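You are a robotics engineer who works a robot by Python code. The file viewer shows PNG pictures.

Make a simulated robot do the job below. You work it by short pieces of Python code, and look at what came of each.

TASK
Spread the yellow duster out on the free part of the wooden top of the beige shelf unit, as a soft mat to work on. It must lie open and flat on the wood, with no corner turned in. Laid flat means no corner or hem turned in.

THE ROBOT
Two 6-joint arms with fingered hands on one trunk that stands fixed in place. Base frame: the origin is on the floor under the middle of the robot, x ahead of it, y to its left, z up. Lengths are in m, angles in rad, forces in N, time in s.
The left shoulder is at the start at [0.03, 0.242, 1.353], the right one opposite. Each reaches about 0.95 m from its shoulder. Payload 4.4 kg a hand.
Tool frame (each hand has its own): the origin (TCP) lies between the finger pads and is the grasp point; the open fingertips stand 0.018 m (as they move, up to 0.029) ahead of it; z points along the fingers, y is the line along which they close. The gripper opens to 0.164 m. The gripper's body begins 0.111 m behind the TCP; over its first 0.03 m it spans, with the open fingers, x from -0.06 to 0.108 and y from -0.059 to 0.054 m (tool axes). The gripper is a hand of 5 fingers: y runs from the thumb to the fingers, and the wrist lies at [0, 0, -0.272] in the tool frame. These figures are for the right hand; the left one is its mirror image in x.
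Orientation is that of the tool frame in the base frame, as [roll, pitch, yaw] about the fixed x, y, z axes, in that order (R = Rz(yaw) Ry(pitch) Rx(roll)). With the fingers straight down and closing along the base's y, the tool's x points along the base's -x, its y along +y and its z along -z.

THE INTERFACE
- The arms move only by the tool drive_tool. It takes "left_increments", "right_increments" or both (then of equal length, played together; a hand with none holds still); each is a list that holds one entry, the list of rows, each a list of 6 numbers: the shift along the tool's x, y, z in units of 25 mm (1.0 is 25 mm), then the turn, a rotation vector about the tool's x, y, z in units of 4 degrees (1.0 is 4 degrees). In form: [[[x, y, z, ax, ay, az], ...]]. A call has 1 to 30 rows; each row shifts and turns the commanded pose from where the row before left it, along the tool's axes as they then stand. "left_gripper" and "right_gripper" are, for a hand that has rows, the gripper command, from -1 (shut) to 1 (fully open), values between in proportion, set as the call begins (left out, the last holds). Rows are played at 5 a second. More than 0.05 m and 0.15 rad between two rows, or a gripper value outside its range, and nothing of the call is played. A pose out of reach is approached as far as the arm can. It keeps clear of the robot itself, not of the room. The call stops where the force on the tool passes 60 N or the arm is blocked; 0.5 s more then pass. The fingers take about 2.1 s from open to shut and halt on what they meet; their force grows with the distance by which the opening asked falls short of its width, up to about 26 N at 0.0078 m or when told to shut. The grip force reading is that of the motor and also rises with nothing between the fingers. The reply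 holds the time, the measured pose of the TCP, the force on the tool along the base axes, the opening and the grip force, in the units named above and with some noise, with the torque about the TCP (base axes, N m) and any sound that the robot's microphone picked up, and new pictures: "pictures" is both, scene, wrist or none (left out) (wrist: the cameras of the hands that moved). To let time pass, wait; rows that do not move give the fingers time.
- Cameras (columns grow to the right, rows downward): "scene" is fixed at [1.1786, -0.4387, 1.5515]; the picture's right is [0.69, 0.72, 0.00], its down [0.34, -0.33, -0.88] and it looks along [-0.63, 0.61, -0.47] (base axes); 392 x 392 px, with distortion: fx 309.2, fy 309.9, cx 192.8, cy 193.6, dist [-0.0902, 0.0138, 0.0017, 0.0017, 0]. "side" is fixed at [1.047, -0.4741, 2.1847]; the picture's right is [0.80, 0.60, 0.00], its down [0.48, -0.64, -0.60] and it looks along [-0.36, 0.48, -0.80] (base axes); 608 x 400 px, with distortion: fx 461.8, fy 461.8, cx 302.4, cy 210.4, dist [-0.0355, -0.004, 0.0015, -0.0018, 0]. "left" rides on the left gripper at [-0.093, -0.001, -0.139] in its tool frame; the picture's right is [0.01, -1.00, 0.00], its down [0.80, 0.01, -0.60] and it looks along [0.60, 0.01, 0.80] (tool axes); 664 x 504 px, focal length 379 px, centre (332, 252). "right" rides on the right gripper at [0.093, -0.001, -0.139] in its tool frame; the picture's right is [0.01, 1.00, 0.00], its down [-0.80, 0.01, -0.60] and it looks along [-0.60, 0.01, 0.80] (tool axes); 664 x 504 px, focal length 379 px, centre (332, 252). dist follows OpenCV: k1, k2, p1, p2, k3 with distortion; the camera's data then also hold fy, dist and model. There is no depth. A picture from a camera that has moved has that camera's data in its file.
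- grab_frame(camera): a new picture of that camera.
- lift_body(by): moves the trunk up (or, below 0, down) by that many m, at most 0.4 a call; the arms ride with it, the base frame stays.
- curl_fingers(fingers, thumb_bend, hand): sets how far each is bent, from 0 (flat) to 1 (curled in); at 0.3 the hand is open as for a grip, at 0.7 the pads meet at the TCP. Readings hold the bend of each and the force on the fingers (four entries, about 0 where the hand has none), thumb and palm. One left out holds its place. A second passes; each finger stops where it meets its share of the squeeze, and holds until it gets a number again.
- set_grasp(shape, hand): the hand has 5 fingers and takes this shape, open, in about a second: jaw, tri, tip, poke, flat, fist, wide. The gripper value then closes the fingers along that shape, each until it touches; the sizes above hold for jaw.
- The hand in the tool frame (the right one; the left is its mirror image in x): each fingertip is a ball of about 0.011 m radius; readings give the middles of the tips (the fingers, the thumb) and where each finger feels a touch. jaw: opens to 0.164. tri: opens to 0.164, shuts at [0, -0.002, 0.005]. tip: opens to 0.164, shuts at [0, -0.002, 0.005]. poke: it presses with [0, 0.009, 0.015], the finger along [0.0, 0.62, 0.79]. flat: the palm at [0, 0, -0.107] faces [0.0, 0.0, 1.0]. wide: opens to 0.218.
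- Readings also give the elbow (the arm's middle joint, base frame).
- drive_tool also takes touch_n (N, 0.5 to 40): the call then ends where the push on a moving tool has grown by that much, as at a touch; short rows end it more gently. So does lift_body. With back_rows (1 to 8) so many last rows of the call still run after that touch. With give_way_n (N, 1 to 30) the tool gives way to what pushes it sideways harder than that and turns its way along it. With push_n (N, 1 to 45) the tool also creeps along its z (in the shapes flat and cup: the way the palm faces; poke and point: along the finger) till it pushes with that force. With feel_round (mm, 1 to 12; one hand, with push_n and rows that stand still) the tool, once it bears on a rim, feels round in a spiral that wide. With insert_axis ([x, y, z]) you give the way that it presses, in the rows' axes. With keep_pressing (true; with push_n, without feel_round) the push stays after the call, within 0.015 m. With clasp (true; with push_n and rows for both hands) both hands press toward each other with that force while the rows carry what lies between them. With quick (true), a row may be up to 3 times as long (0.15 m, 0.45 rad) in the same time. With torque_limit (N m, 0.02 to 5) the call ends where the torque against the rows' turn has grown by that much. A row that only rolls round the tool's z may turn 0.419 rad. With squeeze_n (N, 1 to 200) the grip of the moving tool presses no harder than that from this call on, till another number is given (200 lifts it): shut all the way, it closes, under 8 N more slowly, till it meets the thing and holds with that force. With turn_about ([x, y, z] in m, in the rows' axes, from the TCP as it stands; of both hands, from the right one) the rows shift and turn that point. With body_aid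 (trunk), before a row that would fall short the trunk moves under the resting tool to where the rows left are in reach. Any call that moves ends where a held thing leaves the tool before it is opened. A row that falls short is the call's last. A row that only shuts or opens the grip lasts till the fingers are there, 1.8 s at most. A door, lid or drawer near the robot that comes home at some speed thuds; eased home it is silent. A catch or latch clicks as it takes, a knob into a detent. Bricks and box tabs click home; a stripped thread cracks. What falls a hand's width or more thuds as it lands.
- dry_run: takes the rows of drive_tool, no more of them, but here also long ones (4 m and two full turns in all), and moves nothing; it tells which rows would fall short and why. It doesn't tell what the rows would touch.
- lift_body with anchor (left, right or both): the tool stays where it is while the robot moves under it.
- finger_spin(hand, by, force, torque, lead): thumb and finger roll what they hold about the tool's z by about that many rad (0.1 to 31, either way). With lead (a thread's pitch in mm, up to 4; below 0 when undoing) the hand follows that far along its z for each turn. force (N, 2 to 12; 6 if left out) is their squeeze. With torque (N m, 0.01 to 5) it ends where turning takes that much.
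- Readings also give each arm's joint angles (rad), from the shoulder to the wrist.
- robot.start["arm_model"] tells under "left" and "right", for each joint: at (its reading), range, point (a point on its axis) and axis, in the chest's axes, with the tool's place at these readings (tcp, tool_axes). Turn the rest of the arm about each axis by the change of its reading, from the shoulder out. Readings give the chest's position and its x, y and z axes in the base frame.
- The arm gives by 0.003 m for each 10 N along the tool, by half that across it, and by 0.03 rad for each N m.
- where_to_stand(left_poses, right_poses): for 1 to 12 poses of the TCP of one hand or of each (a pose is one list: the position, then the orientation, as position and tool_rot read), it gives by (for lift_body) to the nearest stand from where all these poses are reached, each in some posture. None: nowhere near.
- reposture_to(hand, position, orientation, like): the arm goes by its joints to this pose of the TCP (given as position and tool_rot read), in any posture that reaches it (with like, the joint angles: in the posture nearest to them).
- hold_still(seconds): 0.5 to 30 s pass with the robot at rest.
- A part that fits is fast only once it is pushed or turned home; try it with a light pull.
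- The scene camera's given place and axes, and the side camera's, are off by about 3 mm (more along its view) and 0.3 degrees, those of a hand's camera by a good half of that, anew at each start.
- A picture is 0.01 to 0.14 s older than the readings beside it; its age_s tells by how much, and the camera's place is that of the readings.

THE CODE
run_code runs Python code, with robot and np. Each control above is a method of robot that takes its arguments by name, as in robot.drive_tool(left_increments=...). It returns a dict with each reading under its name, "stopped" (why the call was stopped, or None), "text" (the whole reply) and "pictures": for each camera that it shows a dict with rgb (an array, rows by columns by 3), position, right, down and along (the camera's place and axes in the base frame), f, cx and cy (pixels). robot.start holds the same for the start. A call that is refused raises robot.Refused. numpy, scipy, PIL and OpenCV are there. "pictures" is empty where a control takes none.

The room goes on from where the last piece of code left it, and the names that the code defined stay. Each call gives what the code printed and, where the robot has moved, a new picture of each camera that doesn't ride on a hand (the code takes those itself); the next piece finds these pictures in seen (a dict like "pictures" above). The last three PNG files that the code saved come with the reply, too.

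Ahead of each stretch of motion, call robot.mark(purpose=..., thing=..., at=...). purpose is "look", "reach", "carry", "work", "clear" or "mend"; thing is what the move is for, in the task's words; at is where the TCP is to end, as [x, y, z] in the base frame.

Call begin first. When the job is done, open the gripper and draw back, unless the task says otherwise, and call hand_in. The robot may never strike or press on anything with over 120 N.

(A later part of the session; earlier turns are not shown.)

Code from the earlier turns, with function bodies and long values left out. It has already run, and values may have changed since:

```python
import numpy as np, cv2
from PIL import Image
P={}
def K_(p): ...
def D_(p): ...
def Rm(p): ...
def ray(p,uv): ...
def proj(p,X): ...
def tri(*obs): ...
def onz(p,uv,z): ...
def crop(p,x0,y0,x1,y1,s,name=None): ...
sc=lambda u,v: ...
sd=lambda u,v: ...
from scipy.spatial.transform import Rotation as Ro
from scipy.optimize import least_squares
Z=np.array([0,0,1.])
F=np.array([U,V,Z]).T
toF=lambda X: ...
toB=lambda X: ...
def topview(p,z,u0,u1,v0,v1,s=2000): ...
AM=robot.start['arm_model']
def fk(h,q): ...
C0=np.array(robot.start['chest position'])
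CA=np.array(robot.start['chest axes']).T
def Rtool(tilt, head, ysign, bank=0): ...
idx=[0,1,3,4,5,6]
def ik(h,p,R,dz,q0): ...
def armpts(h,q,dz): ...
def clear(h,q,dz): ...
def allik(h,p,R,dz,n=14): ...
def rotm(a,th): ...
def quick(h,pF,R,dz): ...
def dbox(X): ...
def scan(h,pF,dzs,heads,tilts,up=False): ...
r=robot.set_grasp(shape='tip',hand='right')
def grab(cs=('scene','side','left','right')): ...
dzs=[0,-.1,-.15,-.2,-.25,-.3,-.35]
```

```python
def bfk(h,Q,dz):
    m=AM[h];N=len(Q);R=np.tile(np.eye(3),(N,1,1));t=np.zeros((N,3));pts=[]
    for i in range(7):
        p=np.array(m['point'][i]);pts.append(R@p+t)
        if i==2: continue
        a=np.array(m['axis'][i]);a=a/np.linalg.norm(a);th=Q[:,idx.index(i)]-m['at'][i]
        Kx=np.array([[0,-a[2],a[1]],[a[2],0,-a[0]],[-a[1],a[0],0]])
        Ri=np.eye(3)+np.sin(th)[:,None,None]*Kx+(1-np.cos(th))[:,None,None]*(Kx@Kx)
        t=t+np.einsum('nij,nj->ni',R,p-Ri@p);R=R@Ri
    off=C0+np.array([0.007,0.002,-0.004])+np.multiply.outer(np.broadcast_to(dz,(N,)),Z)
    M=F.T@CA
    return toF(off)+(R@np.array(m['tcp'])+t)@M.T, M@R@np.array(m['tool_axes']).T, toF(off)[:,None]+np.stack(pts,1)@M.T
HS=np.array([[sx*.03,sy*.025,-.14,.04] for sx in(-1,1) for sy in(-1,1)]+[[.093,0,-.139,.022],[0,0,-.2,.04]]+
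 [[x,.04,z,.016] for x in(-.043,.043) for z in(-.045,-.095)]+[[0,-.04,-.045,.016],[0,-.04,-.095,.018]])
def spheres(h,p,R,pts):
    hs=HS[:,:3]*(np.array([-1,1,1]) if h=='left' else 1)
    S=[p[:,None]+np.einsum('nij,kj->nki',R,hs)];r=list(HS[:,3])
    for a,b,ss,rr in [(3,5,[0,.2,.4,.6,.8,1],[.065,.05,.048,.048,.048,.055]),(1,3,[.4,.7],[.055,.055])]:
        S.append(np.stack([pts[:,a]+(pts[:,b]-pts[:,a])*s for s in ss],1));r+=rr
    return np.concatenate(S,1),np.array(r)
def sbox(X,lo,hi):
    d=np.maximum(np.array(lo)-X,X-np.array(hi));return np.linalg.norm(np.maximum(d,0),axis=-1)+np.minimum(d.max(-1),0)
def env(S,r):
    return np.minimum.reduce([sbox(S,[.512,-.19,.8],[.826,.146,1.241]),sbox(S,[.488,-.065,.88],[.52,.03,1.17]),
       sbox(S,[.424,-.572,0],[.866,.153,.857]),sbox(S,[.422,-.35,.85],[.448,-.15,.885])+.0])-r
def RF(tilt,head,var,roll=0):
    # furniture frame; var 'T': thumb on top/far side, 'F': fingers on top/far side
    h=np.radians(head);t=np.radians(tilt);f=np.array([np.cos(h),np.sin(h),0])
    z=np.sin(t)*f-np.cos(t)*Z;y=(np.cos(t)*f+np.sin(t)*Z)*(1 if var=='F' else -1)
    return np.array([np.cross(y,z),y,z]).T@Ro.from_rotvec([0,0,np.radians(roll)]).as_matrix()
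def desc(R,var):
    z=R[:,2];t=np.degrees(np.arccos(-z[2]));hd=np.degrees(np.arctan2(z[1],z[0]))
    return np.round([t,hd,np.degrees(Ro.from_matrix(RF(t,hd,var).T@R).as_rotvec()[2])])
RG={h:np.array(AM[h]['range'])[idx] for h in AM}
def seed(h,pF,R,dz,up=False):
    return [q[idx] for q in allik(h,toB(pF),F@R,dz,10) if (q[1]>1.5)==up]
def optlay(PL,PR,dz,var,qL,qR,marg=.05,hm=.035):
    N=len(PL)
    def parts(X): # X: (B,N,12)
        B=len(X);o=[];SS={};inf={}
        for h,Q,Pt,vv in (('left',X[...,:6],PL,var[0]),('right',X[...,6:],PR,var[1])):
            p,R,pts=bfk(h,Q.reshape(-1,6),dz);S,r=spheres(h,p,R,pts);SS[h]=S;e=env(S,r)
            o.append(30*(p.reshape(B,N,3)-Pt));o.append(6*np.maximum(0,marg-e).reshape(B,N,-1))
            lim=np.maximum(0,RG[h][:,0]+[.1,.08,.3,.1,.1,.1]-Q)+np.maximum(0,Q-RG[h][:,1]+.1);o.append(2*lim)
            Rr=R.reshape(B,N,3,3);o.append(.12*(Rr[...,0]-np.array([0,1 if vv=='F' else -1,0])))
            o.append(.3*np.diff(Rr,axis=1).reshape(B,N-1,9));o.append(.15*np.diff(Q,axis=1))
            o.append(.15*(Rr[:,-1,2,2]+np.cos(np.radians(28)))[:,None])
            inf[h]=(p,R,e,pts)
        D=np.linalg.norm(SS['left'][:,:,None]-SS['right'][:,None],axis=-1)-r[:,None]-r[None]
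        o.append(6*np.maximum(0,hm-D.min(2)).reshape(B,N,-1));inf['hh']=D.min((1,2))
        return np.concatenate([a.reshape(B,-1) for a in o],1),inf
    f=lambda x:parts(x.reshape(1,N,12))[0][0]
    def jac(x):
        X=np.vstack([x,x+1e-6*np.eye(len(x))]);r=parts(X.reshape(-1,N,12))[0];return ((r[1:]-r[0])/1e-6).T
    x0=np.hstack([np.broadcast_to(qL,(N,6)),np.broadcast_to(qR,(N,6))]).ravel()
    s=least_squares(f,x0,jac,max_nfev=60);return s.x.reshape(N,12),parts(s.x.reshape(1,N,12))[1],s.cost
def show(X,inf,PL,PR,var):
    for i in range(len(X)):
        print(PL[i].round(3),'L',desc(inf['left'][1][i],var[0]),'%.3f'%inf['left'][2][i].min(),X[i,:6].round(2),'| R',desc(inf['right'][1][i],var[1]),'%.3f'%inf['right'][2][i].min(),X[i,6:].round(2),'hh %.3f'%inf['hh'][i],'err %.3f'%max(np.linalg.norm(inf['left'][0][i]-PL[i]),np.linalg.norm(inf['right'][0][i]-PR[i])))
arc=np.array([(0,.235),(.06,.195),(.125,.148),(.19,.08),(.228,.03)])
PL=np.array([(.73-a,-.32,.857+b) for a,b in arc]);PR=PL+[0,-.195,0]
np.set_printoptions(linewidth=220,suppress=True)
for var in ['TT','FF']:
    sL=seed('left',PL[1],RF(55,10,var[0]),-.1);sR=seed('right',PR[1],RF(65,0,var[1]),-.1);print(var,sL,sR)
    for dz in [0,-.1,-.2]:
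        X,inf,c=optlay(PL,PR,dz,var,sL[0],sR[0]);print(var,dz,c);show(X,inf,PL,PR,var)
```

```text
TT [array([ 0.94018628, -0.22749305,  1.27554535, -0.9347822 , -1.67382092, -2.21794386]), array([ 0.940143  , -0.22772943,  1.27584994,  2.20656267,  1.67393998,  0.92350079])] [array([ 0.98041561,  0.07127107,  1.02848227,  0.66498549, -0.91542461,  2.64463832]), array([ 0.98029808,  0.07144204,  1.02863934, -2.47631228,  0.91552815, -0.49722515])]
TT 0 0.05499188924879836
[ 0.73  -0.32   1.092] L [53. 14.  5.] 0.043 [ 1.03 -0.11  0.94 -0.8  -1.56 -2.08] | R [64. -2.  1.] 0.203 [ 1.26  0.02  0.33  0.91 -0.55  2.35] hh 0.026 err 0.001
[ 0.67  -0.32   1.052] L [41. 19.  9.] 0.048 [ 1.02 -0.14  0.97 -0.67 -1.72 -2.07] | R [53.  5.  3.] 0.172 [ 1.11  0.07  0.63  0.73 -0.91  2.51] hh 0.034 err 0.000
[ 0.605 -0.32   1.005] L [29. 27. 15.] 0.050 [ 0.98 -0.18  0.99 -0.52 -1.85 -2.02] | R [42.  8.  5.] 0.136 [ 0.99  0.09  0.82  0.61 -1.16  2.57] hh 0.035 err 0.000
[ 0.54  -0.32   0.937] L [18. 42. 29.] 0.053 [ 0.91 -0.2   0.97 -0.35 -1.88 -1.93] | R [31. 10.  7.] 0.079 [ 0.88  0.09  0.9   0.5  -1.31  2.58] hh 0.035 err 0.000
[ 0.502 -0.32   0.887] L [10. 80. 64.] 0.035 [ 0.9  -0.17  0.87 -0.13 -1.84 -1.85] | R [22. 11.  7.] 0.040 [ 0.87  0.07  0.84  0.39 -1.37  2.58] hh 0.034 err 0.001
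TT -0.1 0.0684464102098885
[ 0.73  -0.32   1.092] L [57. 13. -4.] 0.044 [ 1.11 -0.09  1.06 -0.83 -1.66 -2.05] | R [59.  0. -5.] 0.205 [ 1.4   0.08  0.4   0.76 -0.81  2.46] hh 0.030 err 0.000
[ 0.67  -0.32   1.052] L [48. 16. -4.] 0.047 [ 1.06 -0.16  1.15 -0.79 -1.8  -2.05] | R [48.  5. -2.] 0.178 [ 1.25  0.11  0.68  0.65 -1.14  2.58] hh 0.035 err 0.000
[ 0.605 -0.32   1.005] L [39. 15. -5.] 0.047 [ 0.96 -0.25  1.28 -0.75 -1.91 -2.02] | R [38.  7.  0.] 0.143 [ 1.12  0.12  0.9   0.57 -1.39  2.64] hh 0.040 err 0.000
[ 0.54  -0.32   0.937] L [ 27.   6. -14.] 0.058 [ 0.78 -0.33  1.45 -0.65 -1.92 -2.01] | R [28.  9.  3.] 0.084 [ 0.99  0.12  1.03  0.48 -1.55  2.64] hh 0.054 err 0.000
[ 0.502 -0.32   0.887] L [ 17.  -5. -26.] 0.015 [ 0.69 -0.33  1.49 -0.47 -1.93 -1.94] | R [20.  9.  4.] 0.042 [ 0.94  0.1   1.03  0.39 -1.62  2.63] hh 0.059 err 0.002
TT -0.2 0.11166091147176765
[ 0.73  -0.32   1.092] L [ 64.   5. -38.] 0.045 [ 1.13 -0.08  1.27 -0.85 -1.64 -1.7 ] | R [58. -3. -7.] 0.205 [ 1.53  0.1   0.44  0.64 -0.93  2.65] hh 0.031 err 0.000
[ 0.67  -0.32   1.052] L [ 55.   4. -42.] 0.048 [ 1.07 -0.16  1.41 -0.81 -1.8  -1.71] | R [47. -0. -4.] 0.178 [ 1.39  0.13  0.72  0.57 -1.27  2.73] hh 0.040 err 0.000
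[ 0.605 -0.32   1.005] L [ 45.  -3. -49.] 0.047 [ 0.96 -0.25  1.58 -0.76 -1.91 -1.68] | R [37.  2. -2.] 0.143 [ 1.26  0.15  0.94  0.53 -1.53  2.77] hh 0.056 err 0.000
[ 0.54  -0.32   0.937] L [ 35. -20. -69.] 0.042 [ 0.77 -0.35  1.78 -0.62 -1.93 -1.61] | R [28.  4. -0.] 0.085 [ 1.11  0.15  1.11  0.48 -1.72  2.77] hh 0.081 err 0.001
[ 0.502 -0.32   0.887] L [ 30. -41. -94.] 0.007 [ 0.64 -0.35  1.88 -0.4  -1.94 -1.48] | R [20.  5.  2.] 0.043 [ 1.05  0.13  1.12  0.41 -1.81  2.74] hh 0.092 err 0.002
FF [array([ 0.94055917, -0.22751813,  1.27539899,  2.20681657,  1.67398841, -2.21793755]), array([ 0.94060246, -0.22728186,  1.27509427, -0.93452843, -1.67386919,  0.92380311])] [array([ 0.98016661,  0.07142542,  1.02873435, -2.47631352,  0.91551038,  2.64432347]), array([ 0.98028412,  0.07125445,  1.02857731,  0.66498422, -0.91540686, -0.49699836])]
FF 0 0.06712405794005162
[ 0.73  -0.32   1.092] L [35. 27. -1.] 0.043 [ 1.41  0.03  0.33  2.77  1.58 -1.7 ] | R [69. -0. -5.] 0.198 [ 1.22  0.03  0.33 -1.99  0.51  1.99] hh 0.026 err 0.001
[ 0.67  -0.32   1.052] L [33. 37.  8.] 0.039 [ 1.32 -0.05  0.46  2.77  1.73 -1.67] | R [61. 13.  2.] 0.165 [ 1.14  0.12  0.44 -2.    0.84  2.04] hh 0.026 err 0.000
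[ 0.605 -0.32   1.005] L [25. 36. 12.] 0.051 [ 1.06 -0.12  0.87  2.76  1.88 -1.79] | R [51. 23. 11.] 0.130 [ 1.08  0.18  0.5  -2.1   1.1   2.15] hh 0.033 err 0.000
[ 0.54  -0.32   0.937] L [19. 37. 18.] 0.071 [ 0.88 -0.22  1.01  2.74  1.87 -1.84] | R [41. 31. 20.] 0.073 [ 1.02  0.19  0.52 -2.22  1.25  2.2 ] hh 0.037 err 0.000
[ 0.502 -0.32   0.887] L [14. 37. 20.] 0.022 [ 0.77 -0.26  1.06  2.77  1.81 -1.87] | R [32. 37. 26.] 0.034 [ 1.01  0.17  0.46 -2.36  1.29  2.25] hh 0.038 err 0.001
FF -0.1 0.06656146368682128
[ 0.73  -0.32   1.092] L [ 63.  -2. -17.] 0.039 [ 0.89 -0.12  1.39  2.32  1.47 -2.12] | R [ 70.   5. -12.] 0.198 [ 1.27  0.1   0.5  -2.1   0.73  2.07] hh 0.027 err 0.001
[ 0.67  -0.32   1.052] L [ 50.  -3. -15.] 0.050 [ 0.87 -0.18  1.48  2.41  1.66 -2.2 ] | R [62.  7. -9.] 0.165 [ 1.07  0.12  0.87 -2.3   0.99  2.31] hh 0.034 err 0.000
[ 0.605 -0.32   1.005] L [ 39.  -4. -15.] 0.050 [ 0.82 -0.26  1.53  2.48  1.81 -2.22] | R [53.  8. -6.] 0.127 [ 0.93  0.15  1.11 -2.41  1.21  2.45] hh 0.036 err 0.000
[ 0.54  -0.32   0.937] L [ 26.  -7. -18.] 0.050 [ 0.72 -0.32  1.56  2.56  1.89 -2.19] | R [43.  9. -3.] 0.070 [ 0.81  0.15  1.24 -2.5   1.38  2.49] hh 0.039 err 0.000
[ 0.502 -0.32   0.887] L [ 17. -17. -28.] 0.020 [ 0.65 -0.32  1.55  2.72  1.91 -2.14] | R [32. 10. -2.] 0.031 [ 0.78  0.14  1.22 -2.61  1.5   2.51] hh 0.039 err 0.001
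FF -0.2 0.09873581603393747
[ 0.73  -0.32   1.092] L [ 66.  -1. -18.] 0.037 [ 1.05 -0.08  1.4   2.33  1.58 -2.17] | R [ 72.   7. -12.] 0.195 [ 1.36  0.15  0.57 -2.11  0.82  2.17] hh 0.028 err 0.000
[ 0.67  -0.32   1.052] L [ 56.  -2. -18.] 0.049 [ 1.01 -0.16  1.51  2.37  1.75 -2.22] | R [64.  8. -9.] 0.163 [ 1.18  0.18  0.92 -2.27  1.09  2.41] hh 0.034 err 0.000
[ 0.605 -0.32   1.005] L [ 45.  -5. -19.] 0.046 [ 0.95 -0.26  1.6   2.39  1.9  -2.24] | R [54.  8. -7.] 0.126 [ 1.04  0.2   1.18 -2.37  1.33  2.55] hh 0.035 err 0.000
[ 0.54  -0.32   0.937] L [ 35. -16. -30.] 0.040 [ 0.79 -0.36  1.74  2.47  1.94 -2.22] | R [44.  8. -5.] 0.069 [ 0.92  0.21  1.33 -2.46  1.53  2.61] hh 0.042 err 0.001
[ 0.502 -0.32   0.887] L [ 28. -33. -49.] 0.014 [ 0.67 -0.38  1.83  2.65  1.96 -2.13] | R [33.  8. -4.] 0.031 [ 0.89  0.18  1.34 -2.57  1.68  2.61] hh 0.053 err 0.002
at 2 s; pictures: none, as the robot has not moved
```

```python
def fik(h,pF,R,dz,q0):
    def rs(Q):
        p,RR,_=bfk(h,Q,dz);return np.hstack([p-pF,.2*(RR-R).reshape(len(Q),9)])
    q=np.array(q0,float)
    for it in range(60):
        r=rs(np.vstack([q,q+1e-6*np.eye(6)]));J=((r[1:]-r[0])/1e-6).T
        dq=-np.linalg.solve(J.T@J+1e-6*np.eye(6),J.T@r[0]);n=np.abs(dq).max()
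        q=q+dq*min(1,.25/max(n,1e-9))
        if n<1e-5: break
    return q,np.linalg.norm(rs(q[None])[0])
def info(h,q,dz):
    p,R,pts=bfk(h,q[None],dz);S,r=spheres(h,p,R,pts);e=env(S,r)[0];return e[12:].min(),e[:12].min(),pts[0]
FT=np.array([0,.014,.009])
for dz in [-.05,-.1,-.15,-.2]:
  print('dz',dz)
  for t in [25,30,35,40,45]:
    row=''
    for hd in [-25,-20,-15,-10,-5,0]:
        R=RF(t,hd,'F');cell=''
        for tip in [(.592,.072,1.254),(.519,.04,1.254)]:
            q,e=fik('left',np.array(tip)-R@FT,R,dz,[.9,.9,2.1,-1.0,-1.6,1.5])
            cell+=' ---------' if e>1e-3 or q[2]>2.5 else ' %.2f/%+.2f'%(q[1],info('left',q,dz)[0])
        row+=' |%d'%hd+cell
    print(t,row)
  for t in [30,35,40,45]:
    row=''
    for hd in [10,20,30,40]:
        R=RF(t,hd,'F');cell=''
        for tip in [(.577,-.108,1.254),(.519,-.14,1.254)]:
            q,e=fik('right',np.array(tip)-R@FT,R,dz,[1.6,-.2,1.,.3,-1.6,-1.])
            cell+=' ---------' if e>1e-3 else ' %+.2f/%.2f/%+.2f'%(q[1],q[2],q[4])
        row+=' |%d'%hd+cell
    print(' R',t,row)
```

```text
dz -0.05
25  |-25 --------- --------- |-20 --------- 1.71/+0.19 |-15 --------- 2.38/+0.23 |-10 --------- 1.29/+0.09 |-5 1.59/+0.16 1.15/+0.05 |0 2.41/+0.21 1.04/+0.01
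30  |-25 --------- --------- |-20 --------- --------- |-15 --------- 2.29/+0.23 |-10 --------- 1.31/+0.10 |-5 1.75/+0.18 1.13/+0.04 |0 2.37/+0.20 0.98/-0.01
35  |-25 --------- --------- |-20 --------- --------- |-15 --------- --------- |-10 --------- --------- |-5 --------- --------- |0 1.50/+0.14 ---------
40  |-25 --------- --------- |-20 --------- --------- |-15 --------- --------- |-10 --------- --------- |-5 --------- --------- |0 1.51/+0.13 ---------
45  |-25 --------- --------- |-20 --------- --------- |-15 --------- --------- |-10 --------- --------- |-5 --------- --------- |0 --------- ---------
 R 30  |10 -0.51/1.35/-2.06 -0.53/1.62/-2.25 |20 -0.45/1.33/-2.05 -0.45/1.60/-2.24 |30 -0.39/1.28/-2.03 -0.38/1.56/-2.22 |40 -0.33/1.21/-2.00 -0.31/1.49/-2.19
 R 35  |10 -0.56/1.46/-2.03 -0.58/1.72/-2.21 |20 -0.49/1.44/-2.02 -0.49/1.70/-2.21 |30 -0.41/1.39/-2.00 -0.39/1.65/-2.19 |40 -0.34/1.31/-1.97 -0.32/1.57/-2.15
 R 40  |10 -0.63/1.56/-1.98 -0.66/1.81/-2.14 |20 -0.53/1.54/-1.98 -0.53/1.78/-2.16 |30 -0.44/1.49/-1.97 -0.41/1.73/-2.14 |40 -0.35/1.40/-1.94 -0.32/1.64/-2.11
 R 45  |10 -0.71/1.65/-1.91 -0.75/1.89/-2.06 |20 -0.58/1.63/-1.93 -0.58/1.86/-2.11 |30 -0.47/1.57/-1.92 -0.44/1.80/-2.09 |40 -0.37/1.48/-1.90 -0.32/1.71/-2.06
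dz -0.1
25  |-25 --------- 1.65/+0.16 |-20 --------- 1.47/+0.12 |-15 2.08/+0.21 1.33/+0.08 |-10 1.57/+0.14 1.21/+0.05 |-5 1.44/+0.11 1.11/+0.01 |0 1.34/+0.08 1.01/-0.02
30  |-25 --------- --------- |-20 --------- 2.22/+0.23 |-15 --------- 1.40/+0.10 |-10 1.79/+0.17 1.23/+0.05 |-5 1.53/+0.13 1.09/+0.00 |0 1.37/+0.09 0.97/-0.04
35  |-25 --------- --------- |-20 --------- --------- |-15 --------- 1.48/+0.12 |-10 --------- 1.24/+0.06 |-5 1.63/+0.15 1.06/-0.01 |0 1.40/+0.10 0.92/-0.06
40  |-25 --------- --------- |-20 --------- --------- |-15 --------- --------- |-10 --------- --------- |-5 2.04/+0.19 --------- |0 1.42/+0.10 ---------
45  |-25 --------- --------- |-20 --------- --------- |-15 --------- --------- |-10 --------- --------- |-5 --------- --------- |0 1.43/+0.10 ---------
 R 30  |10 -0.41/1.27/-2.08 -0.41/1.55/-2.28 |20 -0.36/1.25/-2.05 -0.34/1.53/-2.25 |30 -0.31/1.20/-2.03 -0.28/1.48/-2.22 |40 -0.26/1.11/-2.00 -0.23/1.41/-2.18
 R 35  |10 -0.46/1.39/-2.06 -0.45/1.65/-2.25 |20 -0.39/1.37/-2.03 -0.37/1.63/-2.22 |30 -0.33/1.32/-2.00 -0.30/1.58/-2.18 |40 -0.27/1.23/-1.97 -0.23/1.50/-2.14
 R 40  |10 -0.51/1.50/-2.02 -0.51/1.75/-2.21 |20 -0.43/1.48/-2.00 -0.40/1.72/-2.19 |30 -0.35/1.42/-1.97 -0.31/1.66/-2.14 |40 -0.28/1.33/-1.94 -0.23/1.58/-2.10
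 R 45  |10 -0.57/1.60/-1.98 -0.57/1.83/-2.15 |20 -0.47/1.57/-1.97 -0.44/1.81/-2.14 |30 -0.37/1.51/-1.93 -0.33/1.74/-2.10 |40 -0.29/1.42/-1.90 -0.24/1.65/-2.05
dz -0.15
25  |-25 1.71/+0.15 2.44/+0.23 |-20 2.27/+0.21 1.30/+0.06 |-15 1.48/+0.11 1.21/+0.03 |-10 1.39/+0.08 1.12/-0.00 |-5 1.31/+0.06 1.04/-0.03 |0 1.23/+0.04 0.97/-0.06
30  |-25 --------- 2.30/+0.23 |-20 --------- 1.38/+0.08 |-15 1.63/+0.13 1.25/+0.04 |-10 1.48/+0.10 1.14/+0.00 |-5 1.36/+0.07 1.03/-0.03 |0 1.25/+0.04 0.94/-0.07
35  |-25 --------- 1.88/+0.19 |-20 --------- 1.50/+0.11 |-15 --------- 1.30/+0.06 |-10 1.61/+0.13 1.15/+0.01 |-5 1.42/+0.09 1.01/-0.04 |0 1.28/+0.05 0.90/-0.08
40  |-25 --------- --------- |-20 --------- 1.67/+0.15 |-15 --------- 1.36/+0.07 |-10 1.94/+0.17 1.15/+0.01 |-5 2.35/+0.19 0.99/-0.05 |0 1.30/+0.05 0.85/-0.08
45  |-25 --------- --------- |-20 --------- --------- |-15 --------- --------- |-10 --------- 1.15/+0.01 |-5 1.59/+0.11 0.95/-0.06 |0 1.32/+0.06 0.78/-0.09
 R 30  |10 -0.32/1.16/-2.07 -0.30/1.45/-2.27 |20 -0.28/1.13/-2.04 -0.25/1.42/-2.23 |30 -0.23/1.08/-2.01 -0.20/1.38/-2.20 |40 -0.19/0.99/-1.97 -0.16/1.30/-2.16
 R 35  |10 -0.36/1.29/-2.06 -0.33/1.56/-2.25 |20 -0.30/1.27/-2.02 -0.27/1.53/-2.21 |30 -0.25/1.21/-1.99 -0.21/1.48/-2.16 |40 -0.20/1.12/-1.95 -0.15/1.40/-2.12
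 R 40  |10 -0.40/1.41/-2.04 -0.37/1.66/-2.22 |20 -0.33/1.39/-2.00 -0.29/1.63/-2.18 |30 -0.26/1.33/-1.96 -0.22/1.58/-2.13 |40 -0.21/1.23/-1.92 -0.15/1.49/-2.08
 R 45  |10 -0.45/1.52/-2.00 -0.42/1.76/-2.19 |20 -0.36/1.50/-1.97 -0.32/1.73/-2.14 |30 -0.28/1.43/-1.93 -0.23/1.67/-2.08 |40 -0.22/1.33/-1.88 -0.15/1.57/-2.03
dz -0.2
25  |-25 1.43/+0.08 1.23/+0.02 |-20 1.37/+0.06 1.16/+0.00 |-15 2.53/+0.21 1.10/-0.02 |-10 1.25/+0.03 1.03/-0.05 |-5 1.19/+0.01 0.97/-0.07 |0 1.13/-0.01 0.91/-0.08
30  |-25 1.59/+0.11 1.31/+0.05 |-20 2.36/+0.20 1.22/+0.02 |-15 1.39/+0.07 1.13/-0.01 |-10 1.30/+0.04 1.04/-0.04 |-5 1.22/+0.02 0.96/-0.07 |0 1.15/-0.00 0.89/-0.08
35  |-25 --------- 1.42/+0.08 |-20 1.66/+0.13 1.28/+0.04 |-15 1.50/+0.09 1.16/+0.00 |-10 2.47/+0.20 1.05/-0.04 |-5 1.26/+0.03 0.95/-0.07 |0 1.17/-0.00 0.86/-0.09
40  |-25 --------- 1.57/+0.12 |-20 --------- 1.36/+0.06 |-15 1.68/+0.13 1.20/+0.01 |-10 1.46/+0.08 1.06/-0.04 |-5 1.31/+0.04 0.94/-0.08 |0 1.18/+0.00 0.83/-0.09
45  |-25 --------- --------- |-20 --------- 2.37/+0.22 |-15 --------- 1.24/+0.03 |-10 1.59/+0.10 1.07/-0.03 |-5 1.37/+0.06 0.91/-0.09 |0 1.20/+0.01 0.78/-0.09
 R 30  |10 -0.24/1.01/-2.03 -0.21/1.32/-2.24 |20 -0.20/0.98/-2.00 -0.16/1.30/-2.20 |30 -0.16/0.92/-1.97 -0.12/1.24/-2.16 |40 -0.13/0.81/-1.94 -0.09/1.17/-2.13
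 R 35  |10 -0.27/1.16/-2.03 -0.23/1.44/-2.23 |20 -0.22/1.14/-2.00 -0.17/1.42/-2.18 |30 -0.17/1.08/-1.96 -0.12/1.36/-2.13 |40 -0.13/0.97/-1.93 -0.08/1.28/-2.09
 R 40  |10 -0.30/1.30/-2.02 -0.26/1.56/-2.21 |20 -0.24/1.27/-1.98 -0.19/1.53/-2.15 |30 -0.19/1.21/-1.94 -0.13/1.47/-2.10 |40 -0.14/1.10/-1.90 -0.08/1.38/-2.05
 R 45  |10 -0.34/1.42/-2.00 -0.29/1.66/-2.18 |20 -0.27/1.39/-1.95 -0.21/1.63/-2.12 |30 -0.20/1.33/-1.90 -0.14/1.57/-2.05 |40 -0.14/1.22/-1.86 -0.08/1.47/-2.00
at 2 s; pictures: none, as the robot has not moved
```

```python
TT=np.array([0,-.016,.004])
for dz in [0,-.05,-.1]:
  print('dz',dz)
  for tip in [(.577,-.115,1.254),(.515,-.183,1.254)]:
   print(' R',tip)
   for t in [40,45,50,55,60,70]:
    row=''
    for hd in [20,30,40,50,60]:
        R=RF(t,hd,'F')
        q,e=fik('right',np.array(tip)-R@FT,R,dz,[1.6,-.2,1.,.3,-1.6,-1.])
        ok=e<1e-3 and q[1]>-.37 and q[4]>-1.97
        row+=' |%d'%hd+(' %+.2f/%.2f/%+.2f'%(q[1],q[2],q[4]))+('*' if ok else ' ')
    print('  ',t,row)
  for t in [15,20,25,30]:
    row=''
    for hd in [-20,-15,-10,-5,0,5,10]:
        R=RF(t,hd,'T');cell=''
        for tip in [(.586,.078,1.254),(.519,.010,1.254)]:
            q,e=fik('left',np.array(tip)-R@TT,R,dz,[.9,.9,2.1,-1.0,-1.6,-1.5])
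            cell+=' --------------' if e>1e-3 or q[2]>2.5 else ' %.2f/%+.2f/%.1f'%(q[1],info('left',q,dz)[0],abs(q[4]))
        row+='|%d'%hd+cell
    print(' L',t,row)
```

```text
dz 0
 R (0.577, -0.115, 1.254)
   40  |20 -0.62/1.59/-1.93  |30 -0.51/1.53/-1.94  |40 -0.41/1.44/-1.92  |50 -0.33/1.32/-1.90* |60 -0.27/1.16/-1.88*
   45  |20 -0.67/1.67/-1.87  |30 -0.54/1.61/-1.89  |40 -0.42/1.51/-1.88  |50 -0.33/1.38/-1.86* |60 -0.26/1.21/-1.84*
   50  |20 -0.74/1.74/-1.80  |30 -0.57/1.67/-1.83  |40 -0.43/1.57/-1.83  |50 -0.33/1.43/-1.81* |60 -0.26/1.25/-1.80*
   55  |20 -0.81/1.80/-1.71  |30 -0.60/1.73/-1.77  |40 -0.45/1.62/-1.77  |50 -0.33/1.47/-1.76* |60 -0.25/1.29/-1.75*
   60  |20 -0.89/1.84/-1.63  |30 -0.64/1.77/-1.71  |40 -0.46/1.66/-1.71  |50 -0.34/1.51/-1.70* |60 -0.25/1.31/-1.70*
   70  |20 -1.07/1.90/-1.46  |30 -0.70/1.83/-1.57  |40 -0.49/1.71/-1.58  |50 -0.34/1.54/-1.58* |60 -0.25/1.33/-1.59*
 R (0.515, -0.183, 1.254)
   40  |20 -0.50/1.84/-2.12  |30 -0.37/1.77/-2.11  |40 -0.27/1.68/-2.09  |50 -0.20/1.56/-2.06  |60 -0.15/1.42/-2.05 
   45  |20 -0.53/1.91/-2.06  |30 -0.38/1.84/-2.06  |40 -0.27/1.73/-2.03  |50 -0.19/1.61/-2.00  |60 -0.13/1.45/-1.99 
   50  |20 -0.57/1.97/-2.00  |30 -0.40/1.89/-2.00  |40 -0.27/1.78/-1.96* |50 -0.18/1.64/-1.94* |60 -0.12/1.48/-1.93*
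   55  |20 -0.62/2.02/-1.92  |30 -0.41/1.94/-1.93  |40 -0.26/1.82/-1.90* |50 -0.17/1.67/-1.87* |60 -0.10/1.50/-1.87*
   60  |20 -0.67/2.06/-1.84  |30 -0.43/1.97/-1.86  |40 -0.27/1.85/-1.82* |50 -0.16/1.69/-1.80* |60 -0.10/1.51/-1.81*
   70  |20 -0.76/2.11/-1.69  |30 -0.46/2.02/-1.70  |40 -0.27/1.88/-1.67* |50 -0.16/1.72/-1.66* |60 -0.09/1.52/-1.69*
 L 15 |-20 -------------- -3.58/+0.23/0.8|-15 -------------- 1.05/+0.04/2.4|-10 1.73/+0.20/1.7 0.99/+0.02/2.4|-5 1.59/+0.18/1.9 0.93/-0.01/2.5|0 1.49/+0.16/2.0 0.87/-0.03/2.6|5 2.44/+0.22/1.1 0.82/-0.05/2.7|10 1.33/+0.13/2.2 0.77/-0.06/2.7
 L 20 |-20 -------------- 1.17/+0.08/2.2|-15 -------------- 1.07/+0.05/2.4|-10 -------------- 0.98/+0.01/2.5|-5 1.76/+0.20/1.7 0.89/-0.02/2.6|0 1.55/+0.18/1.9 0.81/-0.05/2.7|5 1.42/+0.15/2.1 0.74/-0.07/2.7|10 1.32/+0.12/2.2 0.68/-0.07/2.8
 L 25 |-20 -------------- 1.22/+0.10/2.2|-15 -------------- 1.08/+0.05/2.3|-10 -------------- 0.95/+0.00/2.5|-5 -------------- 0.84/-0.03/2.6|0 1.62/+0.18/1.9 0.73/-0.07/2.8|5 1.42/+0.14/2.1 0.65/-0.06/2.9|10 1.28/+0.11/2.3 0.57/-0.06/2.9
 L 30 |-20 -------------- --------------|-15 -------------- --------------|-10 -------------- --------------|-5 -------------- --------------|0 2.18/+0.20/1.3 --------------|5 1.40/+0.14/2.1 0.53/-0.05/3.0|10 1.23/+0.10/2.3 0.44/-0.03/3.0
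dz -0.05
 R (0.577, -0.115, 1.254)
   40  |20 -0.51/1.55/-1.98  |30 -0.42/1.49/-1.97  |40 -0.34/1.40/-1.94* |50 -0.27/1.27/-1.91* |60 -0.22/1.10/-1.89*
   45  |20 -0.56/1.63/-1.93  |30 -0.45/1.57/-1.92  |40 -0.35/1.47/-1.90* |50 -0.27/1.34/-1.87* |60 -0.21/1.16/-1.85*
   50  |20 -0.62/1.71/-1.87  |30 -0.48/1.65/-1.87  |40 -0.36/1.54/-1.85* |50 -0.27/1.40/-1.82* |60 -0.21/1.22/-1.80*
   55  |20 -0.68/1.78/-1.80  |30 -0.51/1.71/-1.82  |40 -0.38/1.60/-1.79  |50 -0.28/1.45/-1.76* |60 -0.21/1.26/-1.75*
   60  |20 -0.75/1.83/-1.72  |30 -0.55/1.76/-1.75  |40 -0.39/1.65/-1.73  |50 -0.28/1.49/-1.71* |60 -0.21/1.29/-1.70*
   70  |20 -0.92/1.91/-1.55  |30 -0.62/1.83/-1.61  |40 -0.43/1.71/-1.60  |50 -0.30/1.55/-1.59* |60 -0.21/1.34/-1.59*
 R (0.515, -0.183, 1.254)
   40  |20 -0.39/1.79/-2.17  |30 -0.28/1.73/-2.13  |40 -0.20/1.63/-2.09  |50 -0.14/1.51/-2.06  |60 -0.10/1.37/-2.05 
   45  |20 -0.42/1.87/-2.12  |30 -0.29/1.80/-2.08  |40 -0.20/1.70/-2.04  |50 -0.13/1.57/-2.00  |60 -0.08/1.41/-1.99 
   50  |20 -0.45/1.94/-2.06  |30 -0.31/1.86/-2.02  |40 -0.19/1.75/-1.97  |50 -0.12/1.61/-1.94* |60 -0.07/1.44/-1.93*
   55  |20 -0.49/2.00/-1.99  |30 -0.32/1.91/-1.96* |40 -0.19/1.80/-1.90* |50 -0.11/1.65/-1.87* |60 -0.06/1.47/-1.87*
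   60  |20 -0.54/2.05/-1.92  |30 -0.34/1.96/-1.88* |40 -0.20/1.83/-1.83* |50 -0.11/1.68/-1.80* |60 -0.05/1.50/-1.81*
   70  |20 -0.65/2.12/-1.75  |30 -0.38/2.02/-1.73  |40 -0.21/1.89/-1.68* |50 -0.11/1.72/-1.66* |60 -0.05/1.52/-1.69*
 L 15 |-20 1.94/+0.21/1.6 1.11/+0.03/2.4|-15 1.69/+0.18/1.9 1.05/+0.01/2.4|-10 1.58/+0.16/2.0 0.99/-0.01/2.5|-5 2.35/+0.22/1.3 0.94/-0.03/2.6|0 2.42/+0.22/1.2 0.89/-0.05/2.6|5 2.49/+0.22/1.2 0.84/-0.06/2.7|10 1.29/+0.09/2.4 0.80/-0.07/2.7
 L 20 |-20 -------------- 1.16/+0.05/2.3|-15 -------------- 1.07/+0.02/2.4|-10 2.03/+0.21/1.5 0.99/-0.01/2.5|-5 1.61/+0.16/2.0 0.92/-0.04/2.6|0 2.37/+0.21/1.2 0.85/-0.06/2.7|5 1.37/+0.11/2.3 0.78/-0.07/2.8|10 1.28/+0.09/2.4 0.73/-0.08/3.5
 L 25 |-20 -------------- 1.21/+0.07/2.3|-15 -------------- 1.09/+0.03/2.4|-10 -------------- 0.98/-0.01/2.5|-5 1.79/+0.19/1.8 0.88/-0.05/2.7|0 1.53/+0.15/2.1 0.79/-0.08/2.8|5 2.45/+0.21/1.2 0.71/-0.08/2.9|10 1.27/+0.08/2.4 0.64/-0.08/3.3
 L 30 |-20 -------------- 1.27/+0.09/2.2|-15 -------------- 1.10/+0.03/2.4|-10 -------------- 0.95/-0.02/2.6|-5 -------------- 0.82/-0.06/2.7|0 2.25/+0.20/1.3 0.71/-0.08/2.9|5 1.38/+0.11/2.2 0.61/-0.07/3.0|10 1.23/+0.07/2.4 0.53/-0.06/3.1
dz -0.1
 R (0.577, -0.115, 1.254)
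   40  |20 -0.41/1.48/-2.01  |30 -0.33/1.42/-1.97  |40 -0.27/1.33/-1.94* |50 -0.21/1.19/-1.91* |60 -0.16/1.02/-1.88*
   45  |20 -0.45/1.58/-1.97  |30 -0.36/1.51/-1.93* |40 -0.28/1.41/-1.90* |50 -0.21/1.27/-1.86* |60 -0.16/1.09/-1.85*
   50  |20 -0.50/1.66/-1.92  |30 -0.38/1.59/-1.89  |40 -0.29/1.49/-1.85* |50 -0.21/1.35/-1.82* |60 -0.16/1.16/-1.80*
   55  |20 -0.55/1.74/-1.86  |30 -0.41/1.67/-1.84  |40 -0.30/1.56/-1.80* |50 -0.22/1.41/-1.76* |60 -0.16/1.21/-1.75*
   60  |20 -0.62/1.80/-1.79  |30 -0.45/1.73/-1.78  |40 -0.32/1.61/-1.74* |50 -0.22/1.46/-1.71* |60 -0.16/1.26/-1.70*
   70  |20 -0.76/1.89/-1.62  |30 -0.53/1.82/-1.64  |40 -0.36/1.70/-1.61* |50 -0.25/1.53/-1.58* |60 -0.17/1.32/-1.59*
 R (0.515, -0.183, 1.254)
   40  |20 -0.28/1.73/-2.18  |30 -0.20/1.66/-2.13  |40 -0.13/1.57/-2.09  |50 -0.08/1.45/-2.06  |60 -0.04/1.30/-2.05 
   45  |20 -0.31/1.81/-2.14  |30 -0.20/1.74/-2.08  |40 -0.12/1.64/-2.03  |50 -0.07/1.51/-2.00  |60 -0.03/1.35/-1.99 
   50  |20 -0.33/1.89/-2.08  |30 -0.21/1.81/-2.02  |40 -0.12/1.70/-1.97* |50 -0.06/1.56/-1.93* |60 -0.02/1.39/-1.93*
   55  |20 -0.37/1.95/-2.02  |30 -0.23/1.87/-1.96* |40 -0.12/1.75/-1.90* |50 -0.05/1.61/-1.87* |60 -0.01/1.43/-1.87*
   60  |20 -0.41/2.01/-1.96  |30 -0.24/1.92/-1.89* |40 -0.13/1.80/-1.83* |50 -0.05/1.64/-1.80* |60 -0.00/1.46/-1.80*
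   70  |20 -0.51/2.10/-1.80  |30 -0.29/2.00/-1.75* |40 -0.15/1.87/-1.68* |50 -0.06/1.70/-1.65* |60 -0.01/1.51/-1.67*
 L 15 |-20 2.28/+0.22/1.4 1.07/-0.00/2.5|-15 2.35/+0.22/1.4 1.02/-0.02/2.5|-10 2.41/+0.22/1.3 0.97/-0.04/2.6|-5 1.38/+0.10/2.3 0.93/-0.05/2.7|0 1.32/+0.08/2.4 0.88/-0.07/2.7|5 1.27/+0.07/2.5 0.84/-0.07/2.7|10 1.22/+0.05/2.5 0.80/-0.08/2.8
 L 20 |-20 2.00/+0.20/1.6 1.11/+0.01/2.4|-15 2.18/+0.21/1.5 1.04/-0.01/2.5|-10 2.30/+0.21/1.4 0.97/-0.04/2.6|-5 1.45/+0.12/2.2 0.91/-0.06/2.7|0 1.37/+0.09/2.3 0.85/-0.07/2.7|5 1.29/+0.07/2.4 0.80/-0.08/2.8|10 1.22/+0.05/2.5 0.75/-0.08/3.4
 L 25 |-20 -------------- 1.16/+0.03/2.4|-15 -------------- 1.06/-0.01/2.5|-10 2.13/+0.21/1.5 0.97/-0.04/2.6|-5 1.54/+0.13/2.1 0.88/-0.07/2.7|0 1.41/+0.10/2.3 0.81/-0.08/2.8|5 1.30/+0.07/2.4 0.74/-0.09/2.9|10 1.21/+0.05/2.5 0.68/-0.08/3.3
 L 30 |-20 -------------- 1.21/+0.05/2.3|-15 -------------- 1.07/-0.00/2.5|-10 -------------- 0.95/-0.04/2.6|-5 2.19/+0.20/1.4 0.85/-0.08/2.8|0 1.45/+0.11/2.2 0.75/-0.09/2.9|5 1.31/+0.07/2.4 0.67/-0.08/3.0|10 1.19/+0.04/2.6 0.59/-0.07/3.2
at 2 s; pictures: none, as the robot has not moved
```

```python
for dz in [-.1,-.15,-.2,-.25]:
  print('dz',dz)
  for tip in [(.588,.078,1.254),(.519,.012,1.254)]:
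   print(' L',tip)
   for t in [25,30,35,40,45,50]:
    row=''
    for hd in [-40,-30,-25,-20,-15,-10,-5,0]:
        R=RF(t,hd,'F')
        q,e=fik('left',np.array(tip)-R@FT,R,dz,[.3,2.4,2.1,1.8,-1.2,0.8])
        ok=e<1e-3 and 1.75<q[1]<2.5 and q[2]<2.47
        row+=' |%d'%hd+(' %.2f/%.2f/%+.1f'%(q[1],q[2],q[4]) if e<1e-3 else ' --------------')+('*' if ok else ' ')
    print('  ',t,row)
```

```text
-10 --------------  |-5 2.03/2.32/-1.6* |0 2.37/2.30/-1.3*
   40  |-40 --------------  |-30 --------------  |-25 --------------  |-20 --------------  |-15 --------------  |-10 --------------  |-5 --------------  |0 2.33/2.38/-1.3*
   45  |-40 --------------  |-30 --------------  |-25 --------------  |-20 --------------  |-15 --------------  |-10 --------------  |-5 --------------  |0 2.31/2.45/-1.3*
   50  |-40 --------------  |-30 --------------  |-25 --------------  |-20 --------------  |-15 --------------  |-10 --------------  |-5 --------------  |0 2.31/2.53/-1.3 
 L (0.519, 0.012, 1.254)
   25  |-40 2.18/2.25/-1.3* |-30 2.45/2.26/-1.1* |-25 2.56/2.26/-1.1  |-20 2.66/2.25/-1.0  |-15 2.75/2.24/-1.0  |-10 2.83/2.23/-1.0  |-5 2.91/2.22/-0.9  |0 2.98/2.20/-0.9 
   30  |-40 --------------  |-30 2.28/2.34/-1.2* |-25 2.46/2.34/-1.1* |-20 2.61/2.34/-1.0  |-15 2.73/2.33/-0.9  |-10 2.84/2.31/-0.9  |-5 2.94/2.30/-0.9  |0 3.03/2.27/-0.9 
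   35  |-40 --------------  |-30 --------------  |-25 2.33/2.43/-1.2* |-20 2.55/2.42/-1.0  |-15 2.72/2.41/-0.9  |-10 2.86/2.39/-0.8  |-5 2.98/2.37/-0.8  |0 3.09/2.35/-0.8 
   40  |-40 --------------  |-30 --------------  |-25 2.08/2.51/-1.4  |-20 2.49/2.50/-1.0  |-15 2.72/2.49/-0.9  |-10 2.90/2.47/-0.8  |-5 3.05/2.44/-0.7  |0 3.17/2.42/-0.7 
   45  |-40 --------------  |-30 --------------  |-25 --------------  |-20 2.43/2.58/-1.1  |-15 2.73/2.56/-0.8  |-10 2.95/2.54/-0.7  |-5 3.13/2.51/-0.6  |0 3.27/2.48/-0.6 
   50  |-40 --------------  |-30 --------------  |-25 --------------  |-20 2.37/2.66/-1.1  |-15 2.76/2.64/-0.8  |-10 3.03/2.61/-0.6  |-5 3.23/2.58/-0.5  |0 3.40/2.55/-0.4 
dz -0.15
 L (0.588, 0.078, 1.254)
   25  |-40 --------------  |-30 --------------  |-25 1.96/2.03/-1.7* |-20 2.19/2.02/-1.5* |-15 2.31/2.02/-1.4* |-10 2.40/2.02/-1.4* |-5 2.49/2.01/-1.3* |0 2.57/2.00/-1.3 
   30  |-40 --------------  |-30 --------------  |-25 --------------  |-20 --------------  |-15 2.10/2.12/-1.6* |-10 2.30/2.11/-1.4* |-5 2.43/2.10/-1.3* |0 2.54/2.09/-1.3 
   35  |-40 --------------  |-30 --------------  |-25 --------------  |-20 --------------  |-15 --------------  |-10 2.12/2.20/-1.6* |-5 2.36/2.19/-1.4* |0 2.51/2.17/-1.3 
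   40  |-40 --------------  |-30 --------------  |-25 --------------  |-20 --------------  |-15 --------------  |-10 --------------  |-5 2.26/2.28/-1.4* |0 2.48/2.26/-1.3*
   45  |-40 --------------  |-30 --------------  |-25 --------------  |-20 --------------  |-15 --------------  |-10 --------------  |-5 2.12/2.36/-1.6* |0 2.45/2.34/-1.3*
   50  |-40 --------------  |-30 --------------  |-25 --------------  |-20 --------------  |-15 --------------  |-10 --------------  |-5 --------------  |0 2.43/2.42/-1.3*
 L (0.519, 0.012, 1.254)
   25  |-40 2.43/2.12/-1.2* |-30 2.58/2.13/-1.2  |-25 2.66/2.13/-1.1  |-20 2.73/2.12/-1.1  |-15 2.80/2.12/-1.1  |-10 2.87/2.10/-1.1  |-5 2.93/2.09/-1.1  |0 2.99/2.07/-1.1 
   30  |-40 2.20/2.20/-1.4* |-30 2.48/2.21/-1.2* |-25 2.59/2.21/-1.1  |-20 2.69/2.21/-1.1  |-15 2.79/2.20/-1.0  |-10 2.87/2.19/-1.0  |-5 2.95/2.17/-1.0  |0 3.02/2.15/-1.0 
   35  |-40 --------------  |-30 2.33/2.30/-1.2* |-25 2.50/2.30/-1.1  |-20 2.65/2.29/-1.0  |-15 2.77/2.28/-1.0  |-10 2.88/2.27/-0.9  |-5 2.98/2.25/-0.9  |0 3.07/2.22/-0.9 
   40  |-40 --------------  |-30 1.98/2.39/-1.5* |-25 2.39/2.38/-1.2* |-20 2.60/2.37/-1.0  |-15 2.76/2.36/-0.9  |-10 2.90/2.34/-0.9  |-5 3.02/2.32/-0.8  |0 3.13/2.30/-0.8 
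   45  |-40 --------------  |-30 --------------  |-25 2.22/2.47/-1.3* |-20 2.54/2.45/-1.0  |-15 2.76/2.44/-0.9  |-10 2.93/2.42/-0.8  |-5 3.08/2.40/-0.8  |0 3.20/2.37/-0.7 
   50  |-40 --------------  |-30 --------------  |-25 --------------  |-20 2.49/2.54/-1.1  |-15 2.77/2.52/-0.9  |-10 2.98/2.50/-0.7  |-5 3.15/2.47/-0.7  |0 3.29/2.44/-0.6 
dz -0.2
 L (0.588, 0.078, 1.254)
   25  |-40 2.18/1.83/-1.6* |-30 2.31/1.86/-1.5* |-25 2.37/1.87/-1.5* |-20 2.44/1.87/-1.4* |-15 2.50/1.87/-1.4* |-10 2.56/1.87/-1.4  |-5 2.61/1.87/-1.4  |0 2.67/1.86/-1.3 
   30  |-40 --------------  |-30 2.01/1.96/-1.7* |-25 2.20/1.96/-1.5* |-20 2.31/1.97/-1.5* |-15 2.41/1.97/-1.4* |-10 2.50/1.97/-1.4* |-5 2.58/1.96/-1.3  |0 2.65/1.95/-1.3 
   35  |-40 --------------  |-30 --------------  |-25 --------------  |-20 2.08/2.07/-1.6* |-15 2.29/2.06/-1.5* |-10 2.42/2.06/-1.4* |-5 2.53/2.05/-1.3  |0 2.63/2.04/-1.3 
   40  |-40 --------------  |-30 --------------  |-25 --------------  |-20 --------------  |-15 2.03/2.16/-1.7* |-10 2.32/2.15/-1.4* |-5 2.48/2.14/-1.3* |0 2.61/2.12/-1.2 
   45  |-40 --------------  |-30 --------------  |-25 --------------  |-20 --------------  |-15 --------------  |-10 2.16/2.24/-1.6* |-5 2.42/2.23/-1.3* |0 2.59/2.21/-1.2 
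   50  |-40 --------------  |-30 --------------  |-25 --------------  |-20 --------------  |-15 --------------  |-10 --------------  |-5 2.34/2.31/-1.4* |0 2.56/2.29/-1.2 
 L (0.519, 0.012, 1.254)
   25  |-40 2.58/1.97/-1.3  |-30 2.69/1.98/-1.2  |-25 2.75/1.98/-1.2  |-20 2.80/1.97/-1.2  |-15 2.86/1.97/-1.2  |-10 2.91/1.96/-1.2  |-5 2.96/1.95/-1.2  |0 3.01/1.93/-1.2 
   30  |-40 2.47/2.05/-1.3* |-30 2.62/2.06/-1.2  |-25 2.70/2.06/-1.2  |-20 2.78/2.06/-1.1  |-15 2.85/2.05/-1.1  |-10 2.91/2.04/-1.1  |-5 2.98/2.03/-1.1  |0 3.03/2.01/-1.1 
   35  |-40 2.29/2.14/-1.3* |-30 2.54/2.15/-1.2  |-25 2.64/2.15/-1.1  |-20 2.74/2.14/-1.1  |-15 2.83/2.14/-1.1  |-10 2.92/2.12/-1.1  |-5 3.00/2.11/-1.1  |0 3.07/2.08/-1.1 
   40  |-40 --------------  |-30 2.42/2.24/-1.2* |-25 2.57/2.24/-1.1  |-20 2.70/2.23/-1.1  |-15 2.82/2.22/-1.0  |-10 2.93/2.20/-1.0  |-5 3.03/2.18/-1.0  |0 3.11/2.16/-1.0 
   45  |-40 --------------  |-30 2.24/2.32/-1.3* |-25 2.48/2.32/-1.1* |-20 2.66/2.31/-1.0  |-15 2.82/2.30/-1.0  |-10 2.95/2.28/-0.9  |-5 3.06/2.26/-0.9  |0 3.16/2.23/-0.9 
   50  |-40 --------------  |-30 --------------  |-25 2.36/2.41/-1.2* |-20 2.62/2.40/-1.0  |-15 2.81/2.38/-0.9  |-10 2.97/2.36/-0.8  |-5 3.11/2.34/-0.8  |0 3.23/2.31/-0.8 
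dz -0.25
 L (0.588, 0.078, 1.254)
   25  |-40 2.44/1.66/-1.5* |-30 2.51/1.69/-1.5  |-25 2.55/1.70/-1.5  |-20 2.59/1.71/-1.4  |-15 2.63/1.71/-1.4  |-10 2.67/1.71/-1.4  |-5 2.72/1.70/-1.4  |0 2.76/1.69/-1.4 
   30  |-40 2.29/1.75/-1.5* |-30 2.40/1.79/-1.5* |-25 2.46/1.80/-1.4* |-20 2.52/1.80/-1.4  |-15 2.58/1.81/-1.4  |-10 2.63/1.80/-1.4  |-5 2.69/1.80/-1.4  |0 2.74/1.79/-1.4 
   35  |-40 --------------  |-30 2.24/1.88/-1.5* |-25 2.34/1.89/-1.5* |-20 2.43/1.90/-1.4* |-15 2.51/1.90/-1.4  |-10 2.59/1.90/-1.3  |-5 2.66/1.89/-1.3  |0 2.73/1.88/-1.3 
   40  |-40 --------------  |-30 --------------  |-25 2.12/1.99/-1.6* |-20 2.30/2.00/-1.5* |-15 2.42/2.00/-1.4* |-10 2.53/1.99/-1.3  |-5 2.63/1.98/-1.3  |0 2.71/1.97/-1.3 
   45  |-40 --------------  |-30 --------------  |-25 --------------  |-20 1.85/2.10/-1.9* |-15 2.30/2.09/-1.5* |-10 2.46/2.09/-1.3* |-5 2.59/2.08/-1.3  |0 2.70/2.06/-1.2 
   50  |-40 --------------  |-30 --------------  |-25 --------------  |-20 --------------  |-15 2.06/2.19/-1.7* |-10 2.36/2.18/-1.4* |-5 2.54/2.16/-1.3  |0 2.68/2.15/-1.2 
 L (0.519, 0.012, 1.254)
   25  |-40 2.70/1.80/-1.3  |-30 2.79/1.81/-1.3  |-25 2.83/1.81/-1.3  |-20 2.87/1.81/-1.3  |-15 2.91/1.80/-1.3  |-10 2.96/1.79/-1.3  |-5 3.00/1.78/-1.3  |0 3.03/1.76/-1.3 
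   30  |-40 2.62/1.89/-1.3  |-30 2.74/1.90/-1.3  |-25 2.79/1.90/-1.2  |-20 2.85/1.90/-1.2  |-15 2.90/1.89/-1.2  |-10 2.96/1.88/-1.2  |-5 3.01/1.86/-1.3  |0 3.05/1.85/-1.3 
   35  |-40 2.52/1.97/-1.3  |-30 2.68/1.99/-1.2  |-25 2.75/1.99/-1.2  |-20 2.82/1.98/-1.2  |-15 2.89/1.98/-1.2  |-10 2.96/1.96/-1.2  |-5 3.02/1.95/-1.2  |0 3.08/1.93/-1.2 
   40  |-40 2.39/2.06/-1.3* |-30 2.60/2.08/-1.2  |-25 2.70/2.08/-1.1  |-20 2.80/2.07/-1.1  |-15 2.89/2.06/-1.1  |-10 2.97/2.05/-1.1  |-5 3.04/2.03/-1.1  |0 3.11/2.01/-1.1 
   45  |-40 2.15/2.15/-1.4* |-30 2.51/2.16/-1.2  |-25 2.64/2.16/-1.1  |-20 2.77/2.16/-1.1  |-15 2.88/2.15/-1.0  |-10 2.98/2.13/-1.0  |-5 3.07/2.11/-1.0  |0 3.15/2.09/-1.0 
   50  |-40 --------------  |-30 2.38/2.25/-1.2* |-25 2.57/2.25/-1.1  |-20 2.73/2.24/-1.0  |-15 2.87/2.23/-1.0  |-10 2.99/2.22/-0.9  |-5 3.10/2.19/-0.9  |0 3.19/2.16/-0.9
at 2 s; pictures: none, as the robot has not moved
```

```python
def optpath(PL,PR,dzs,X0,var='FF',marg=.05,hm=.035,wp=None,fix0=True,endtilt=28):
    N=len(PL);dzs=np.array(dzs);wp=np.full(N,30.) if wp is None else np.array(wp,float)
    def parts(X):
        B=len(X);o=[];SS={};inf={};pp={}
        for h,Q,Pt,vv in (('left',X[...,:6],PL,var[0]),('right',X[...,6:],PR,var[1])):
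            p,R,pts=bfk(h,Q.reshape(-1,6),np.tile(dzs,B));S,r=spheres(h,p,R,pts);SS[h]=S;e=env(S,r);pp[h]=p.reshape(B,N,3)
            o.append(wp[:,None]*(pp[h]-Pt));o.append(6*np.maximum(0,marg-e).reshape(B,N,-1)[:,1:])
            lim=np.maximum(0,RG[h][:,0]+[.1,.08,.3,.1,.1,.1]-Q)+np.maximum(0,Q-RG[h][:,1]+.1);o.append(3*lim)
            Rr=R.reshape(B,N,3,3);o.append(.15*(Rr[...,0]-np.array([0,1 if vv=='F' else -1,0])))
            o.append(.4*np.diff(Rr,axis=1).reshape(B,N-1,9));o.append(.15*np.diff(Q,axis=1))
            o.append(.15*(Rr[:,-1,2,2]+np.cos(np.radians(endtilt)))[:,None])
            o.append(.6*np.maximum(0,Rr[...,2,2]+.25))
            inf[h]=(p,R,e,pts)
        o.append(30*(pp['left']-pp['right']-(PL-PR)))
        o.append(3*np.diff(pp['left']-PL,axis=1))
        if fix0:o.append(30*(X[:,0]-X0[0]))
        D=np.linalg.norm(SS['left'][:,:,None]-SS['right'][:,None],axis=-1)-r[:,None]-r[None]
        o.append(6*np.maximum(0,hm-D.min(2)).reshape(B,N,-1));inf['hh']=D.min((1,2))
        return np.concatenate([a.reshape(B,-1) for a in o],1),inf
    f=lambda x:parts(x.reshape(1,N,12))[0][0]
    def jac(x):
        X=np.vstack([x,x+1e-6*np.eye(len(x))]);r=parts(X.reshape(-1,N,12))[0];return ((r[1:]-r[0])/1e-6).T
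    s=least_squares(f,X0.ravel(),jac,max_nfev=70);return s.x.reshape(N,12),parts(s.x.reshape(1,N,12))[1],s.cost
def show2(X,inf,var='FF'):
    for i in range(len(X)):
        print(inf['left'][0][i].round(2),desc(inf['left'][1][i],var[0]),'%.3f'%inf['left'][2][i].min(),X[i,:6].round(2),'|',desc(inf['right'][1][i],var[1]),'%.3f'%inf['right'][2][i].min(),X[i,6:].round(2),'hh%.3f'%inf['hh'][i])
dz0=-.2
GP={}
for nm,h,tip,t,hd,q0 in [('L0','left',(.588,.078,1.254),42,-7,[.3,2.4,2.1,1.8,-1.2,0.8]),('L1','left',(.517,.078,1.254),45,-10,[.3,2.4,2.1,1.8,-1.2,0.8]),('L1b','left',(.517,.078,1.254),40,-14,[.3,2.4,2.1,1.8,-1.2,0.8]),('L1c','left',(.517,.078,1.254),42,-8,[.3,2.4,2.1,1.8,-1.2,0.8]),
      ('R0','right',(.577,-.113,1.254),47,25,[1.6,-.2,1.,.3,-1.6,-1.]),('R1','right',(.515,-.113,1.254),56,27,[1.6,-.2,1.,.3,-1.6,-1.])]:
    R=RF(t,hd,'F');p=np.array(tip)-R@FT;q,e=fik(h,p,R,dz0,q0);GP[nm]=(p,R,q);a,b,pts=info(h,q,dz0);print(nm,q.round(2),'%.4f'%e,round(a,3),round(b,3),pts[3].round(2))
```

```text
L0 [ 0.64  2.39  2.18  1.92 -1.37  1.18] 0.0000 0.189 0.001 [0.28 0.4  1.39]
L1 [ 0.89  2.38  2.36  1.99 -1.46  1.27] 0.0000 0.229 0.054 [0.26 0.43 1.37]
L1b [ 0.91  2.27  2.29  2.03 -1.56  1.18] 0.0000 0.228 0.055 [0.29 0.43 1.36]
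L1c [ 0.8   2.5   2.31  2.08 -1.38  1.22] 0.0000 0.231 0.055 [0.23 0.42 1.4 ]
R0 [ 1.58 -0.23  1.41  0.63 -1.92  0.04] 0.0000 0.157 -0.005 [ 0.24 -0.26  1.14]
R1 [ 1.38 -0.28  1.8   0.62 -2.    0.07] 0.0000 0.198 0.048 [ 0.23 -0.26  1.08]
at 2 s; pictures: none, as the robot has not moved
```

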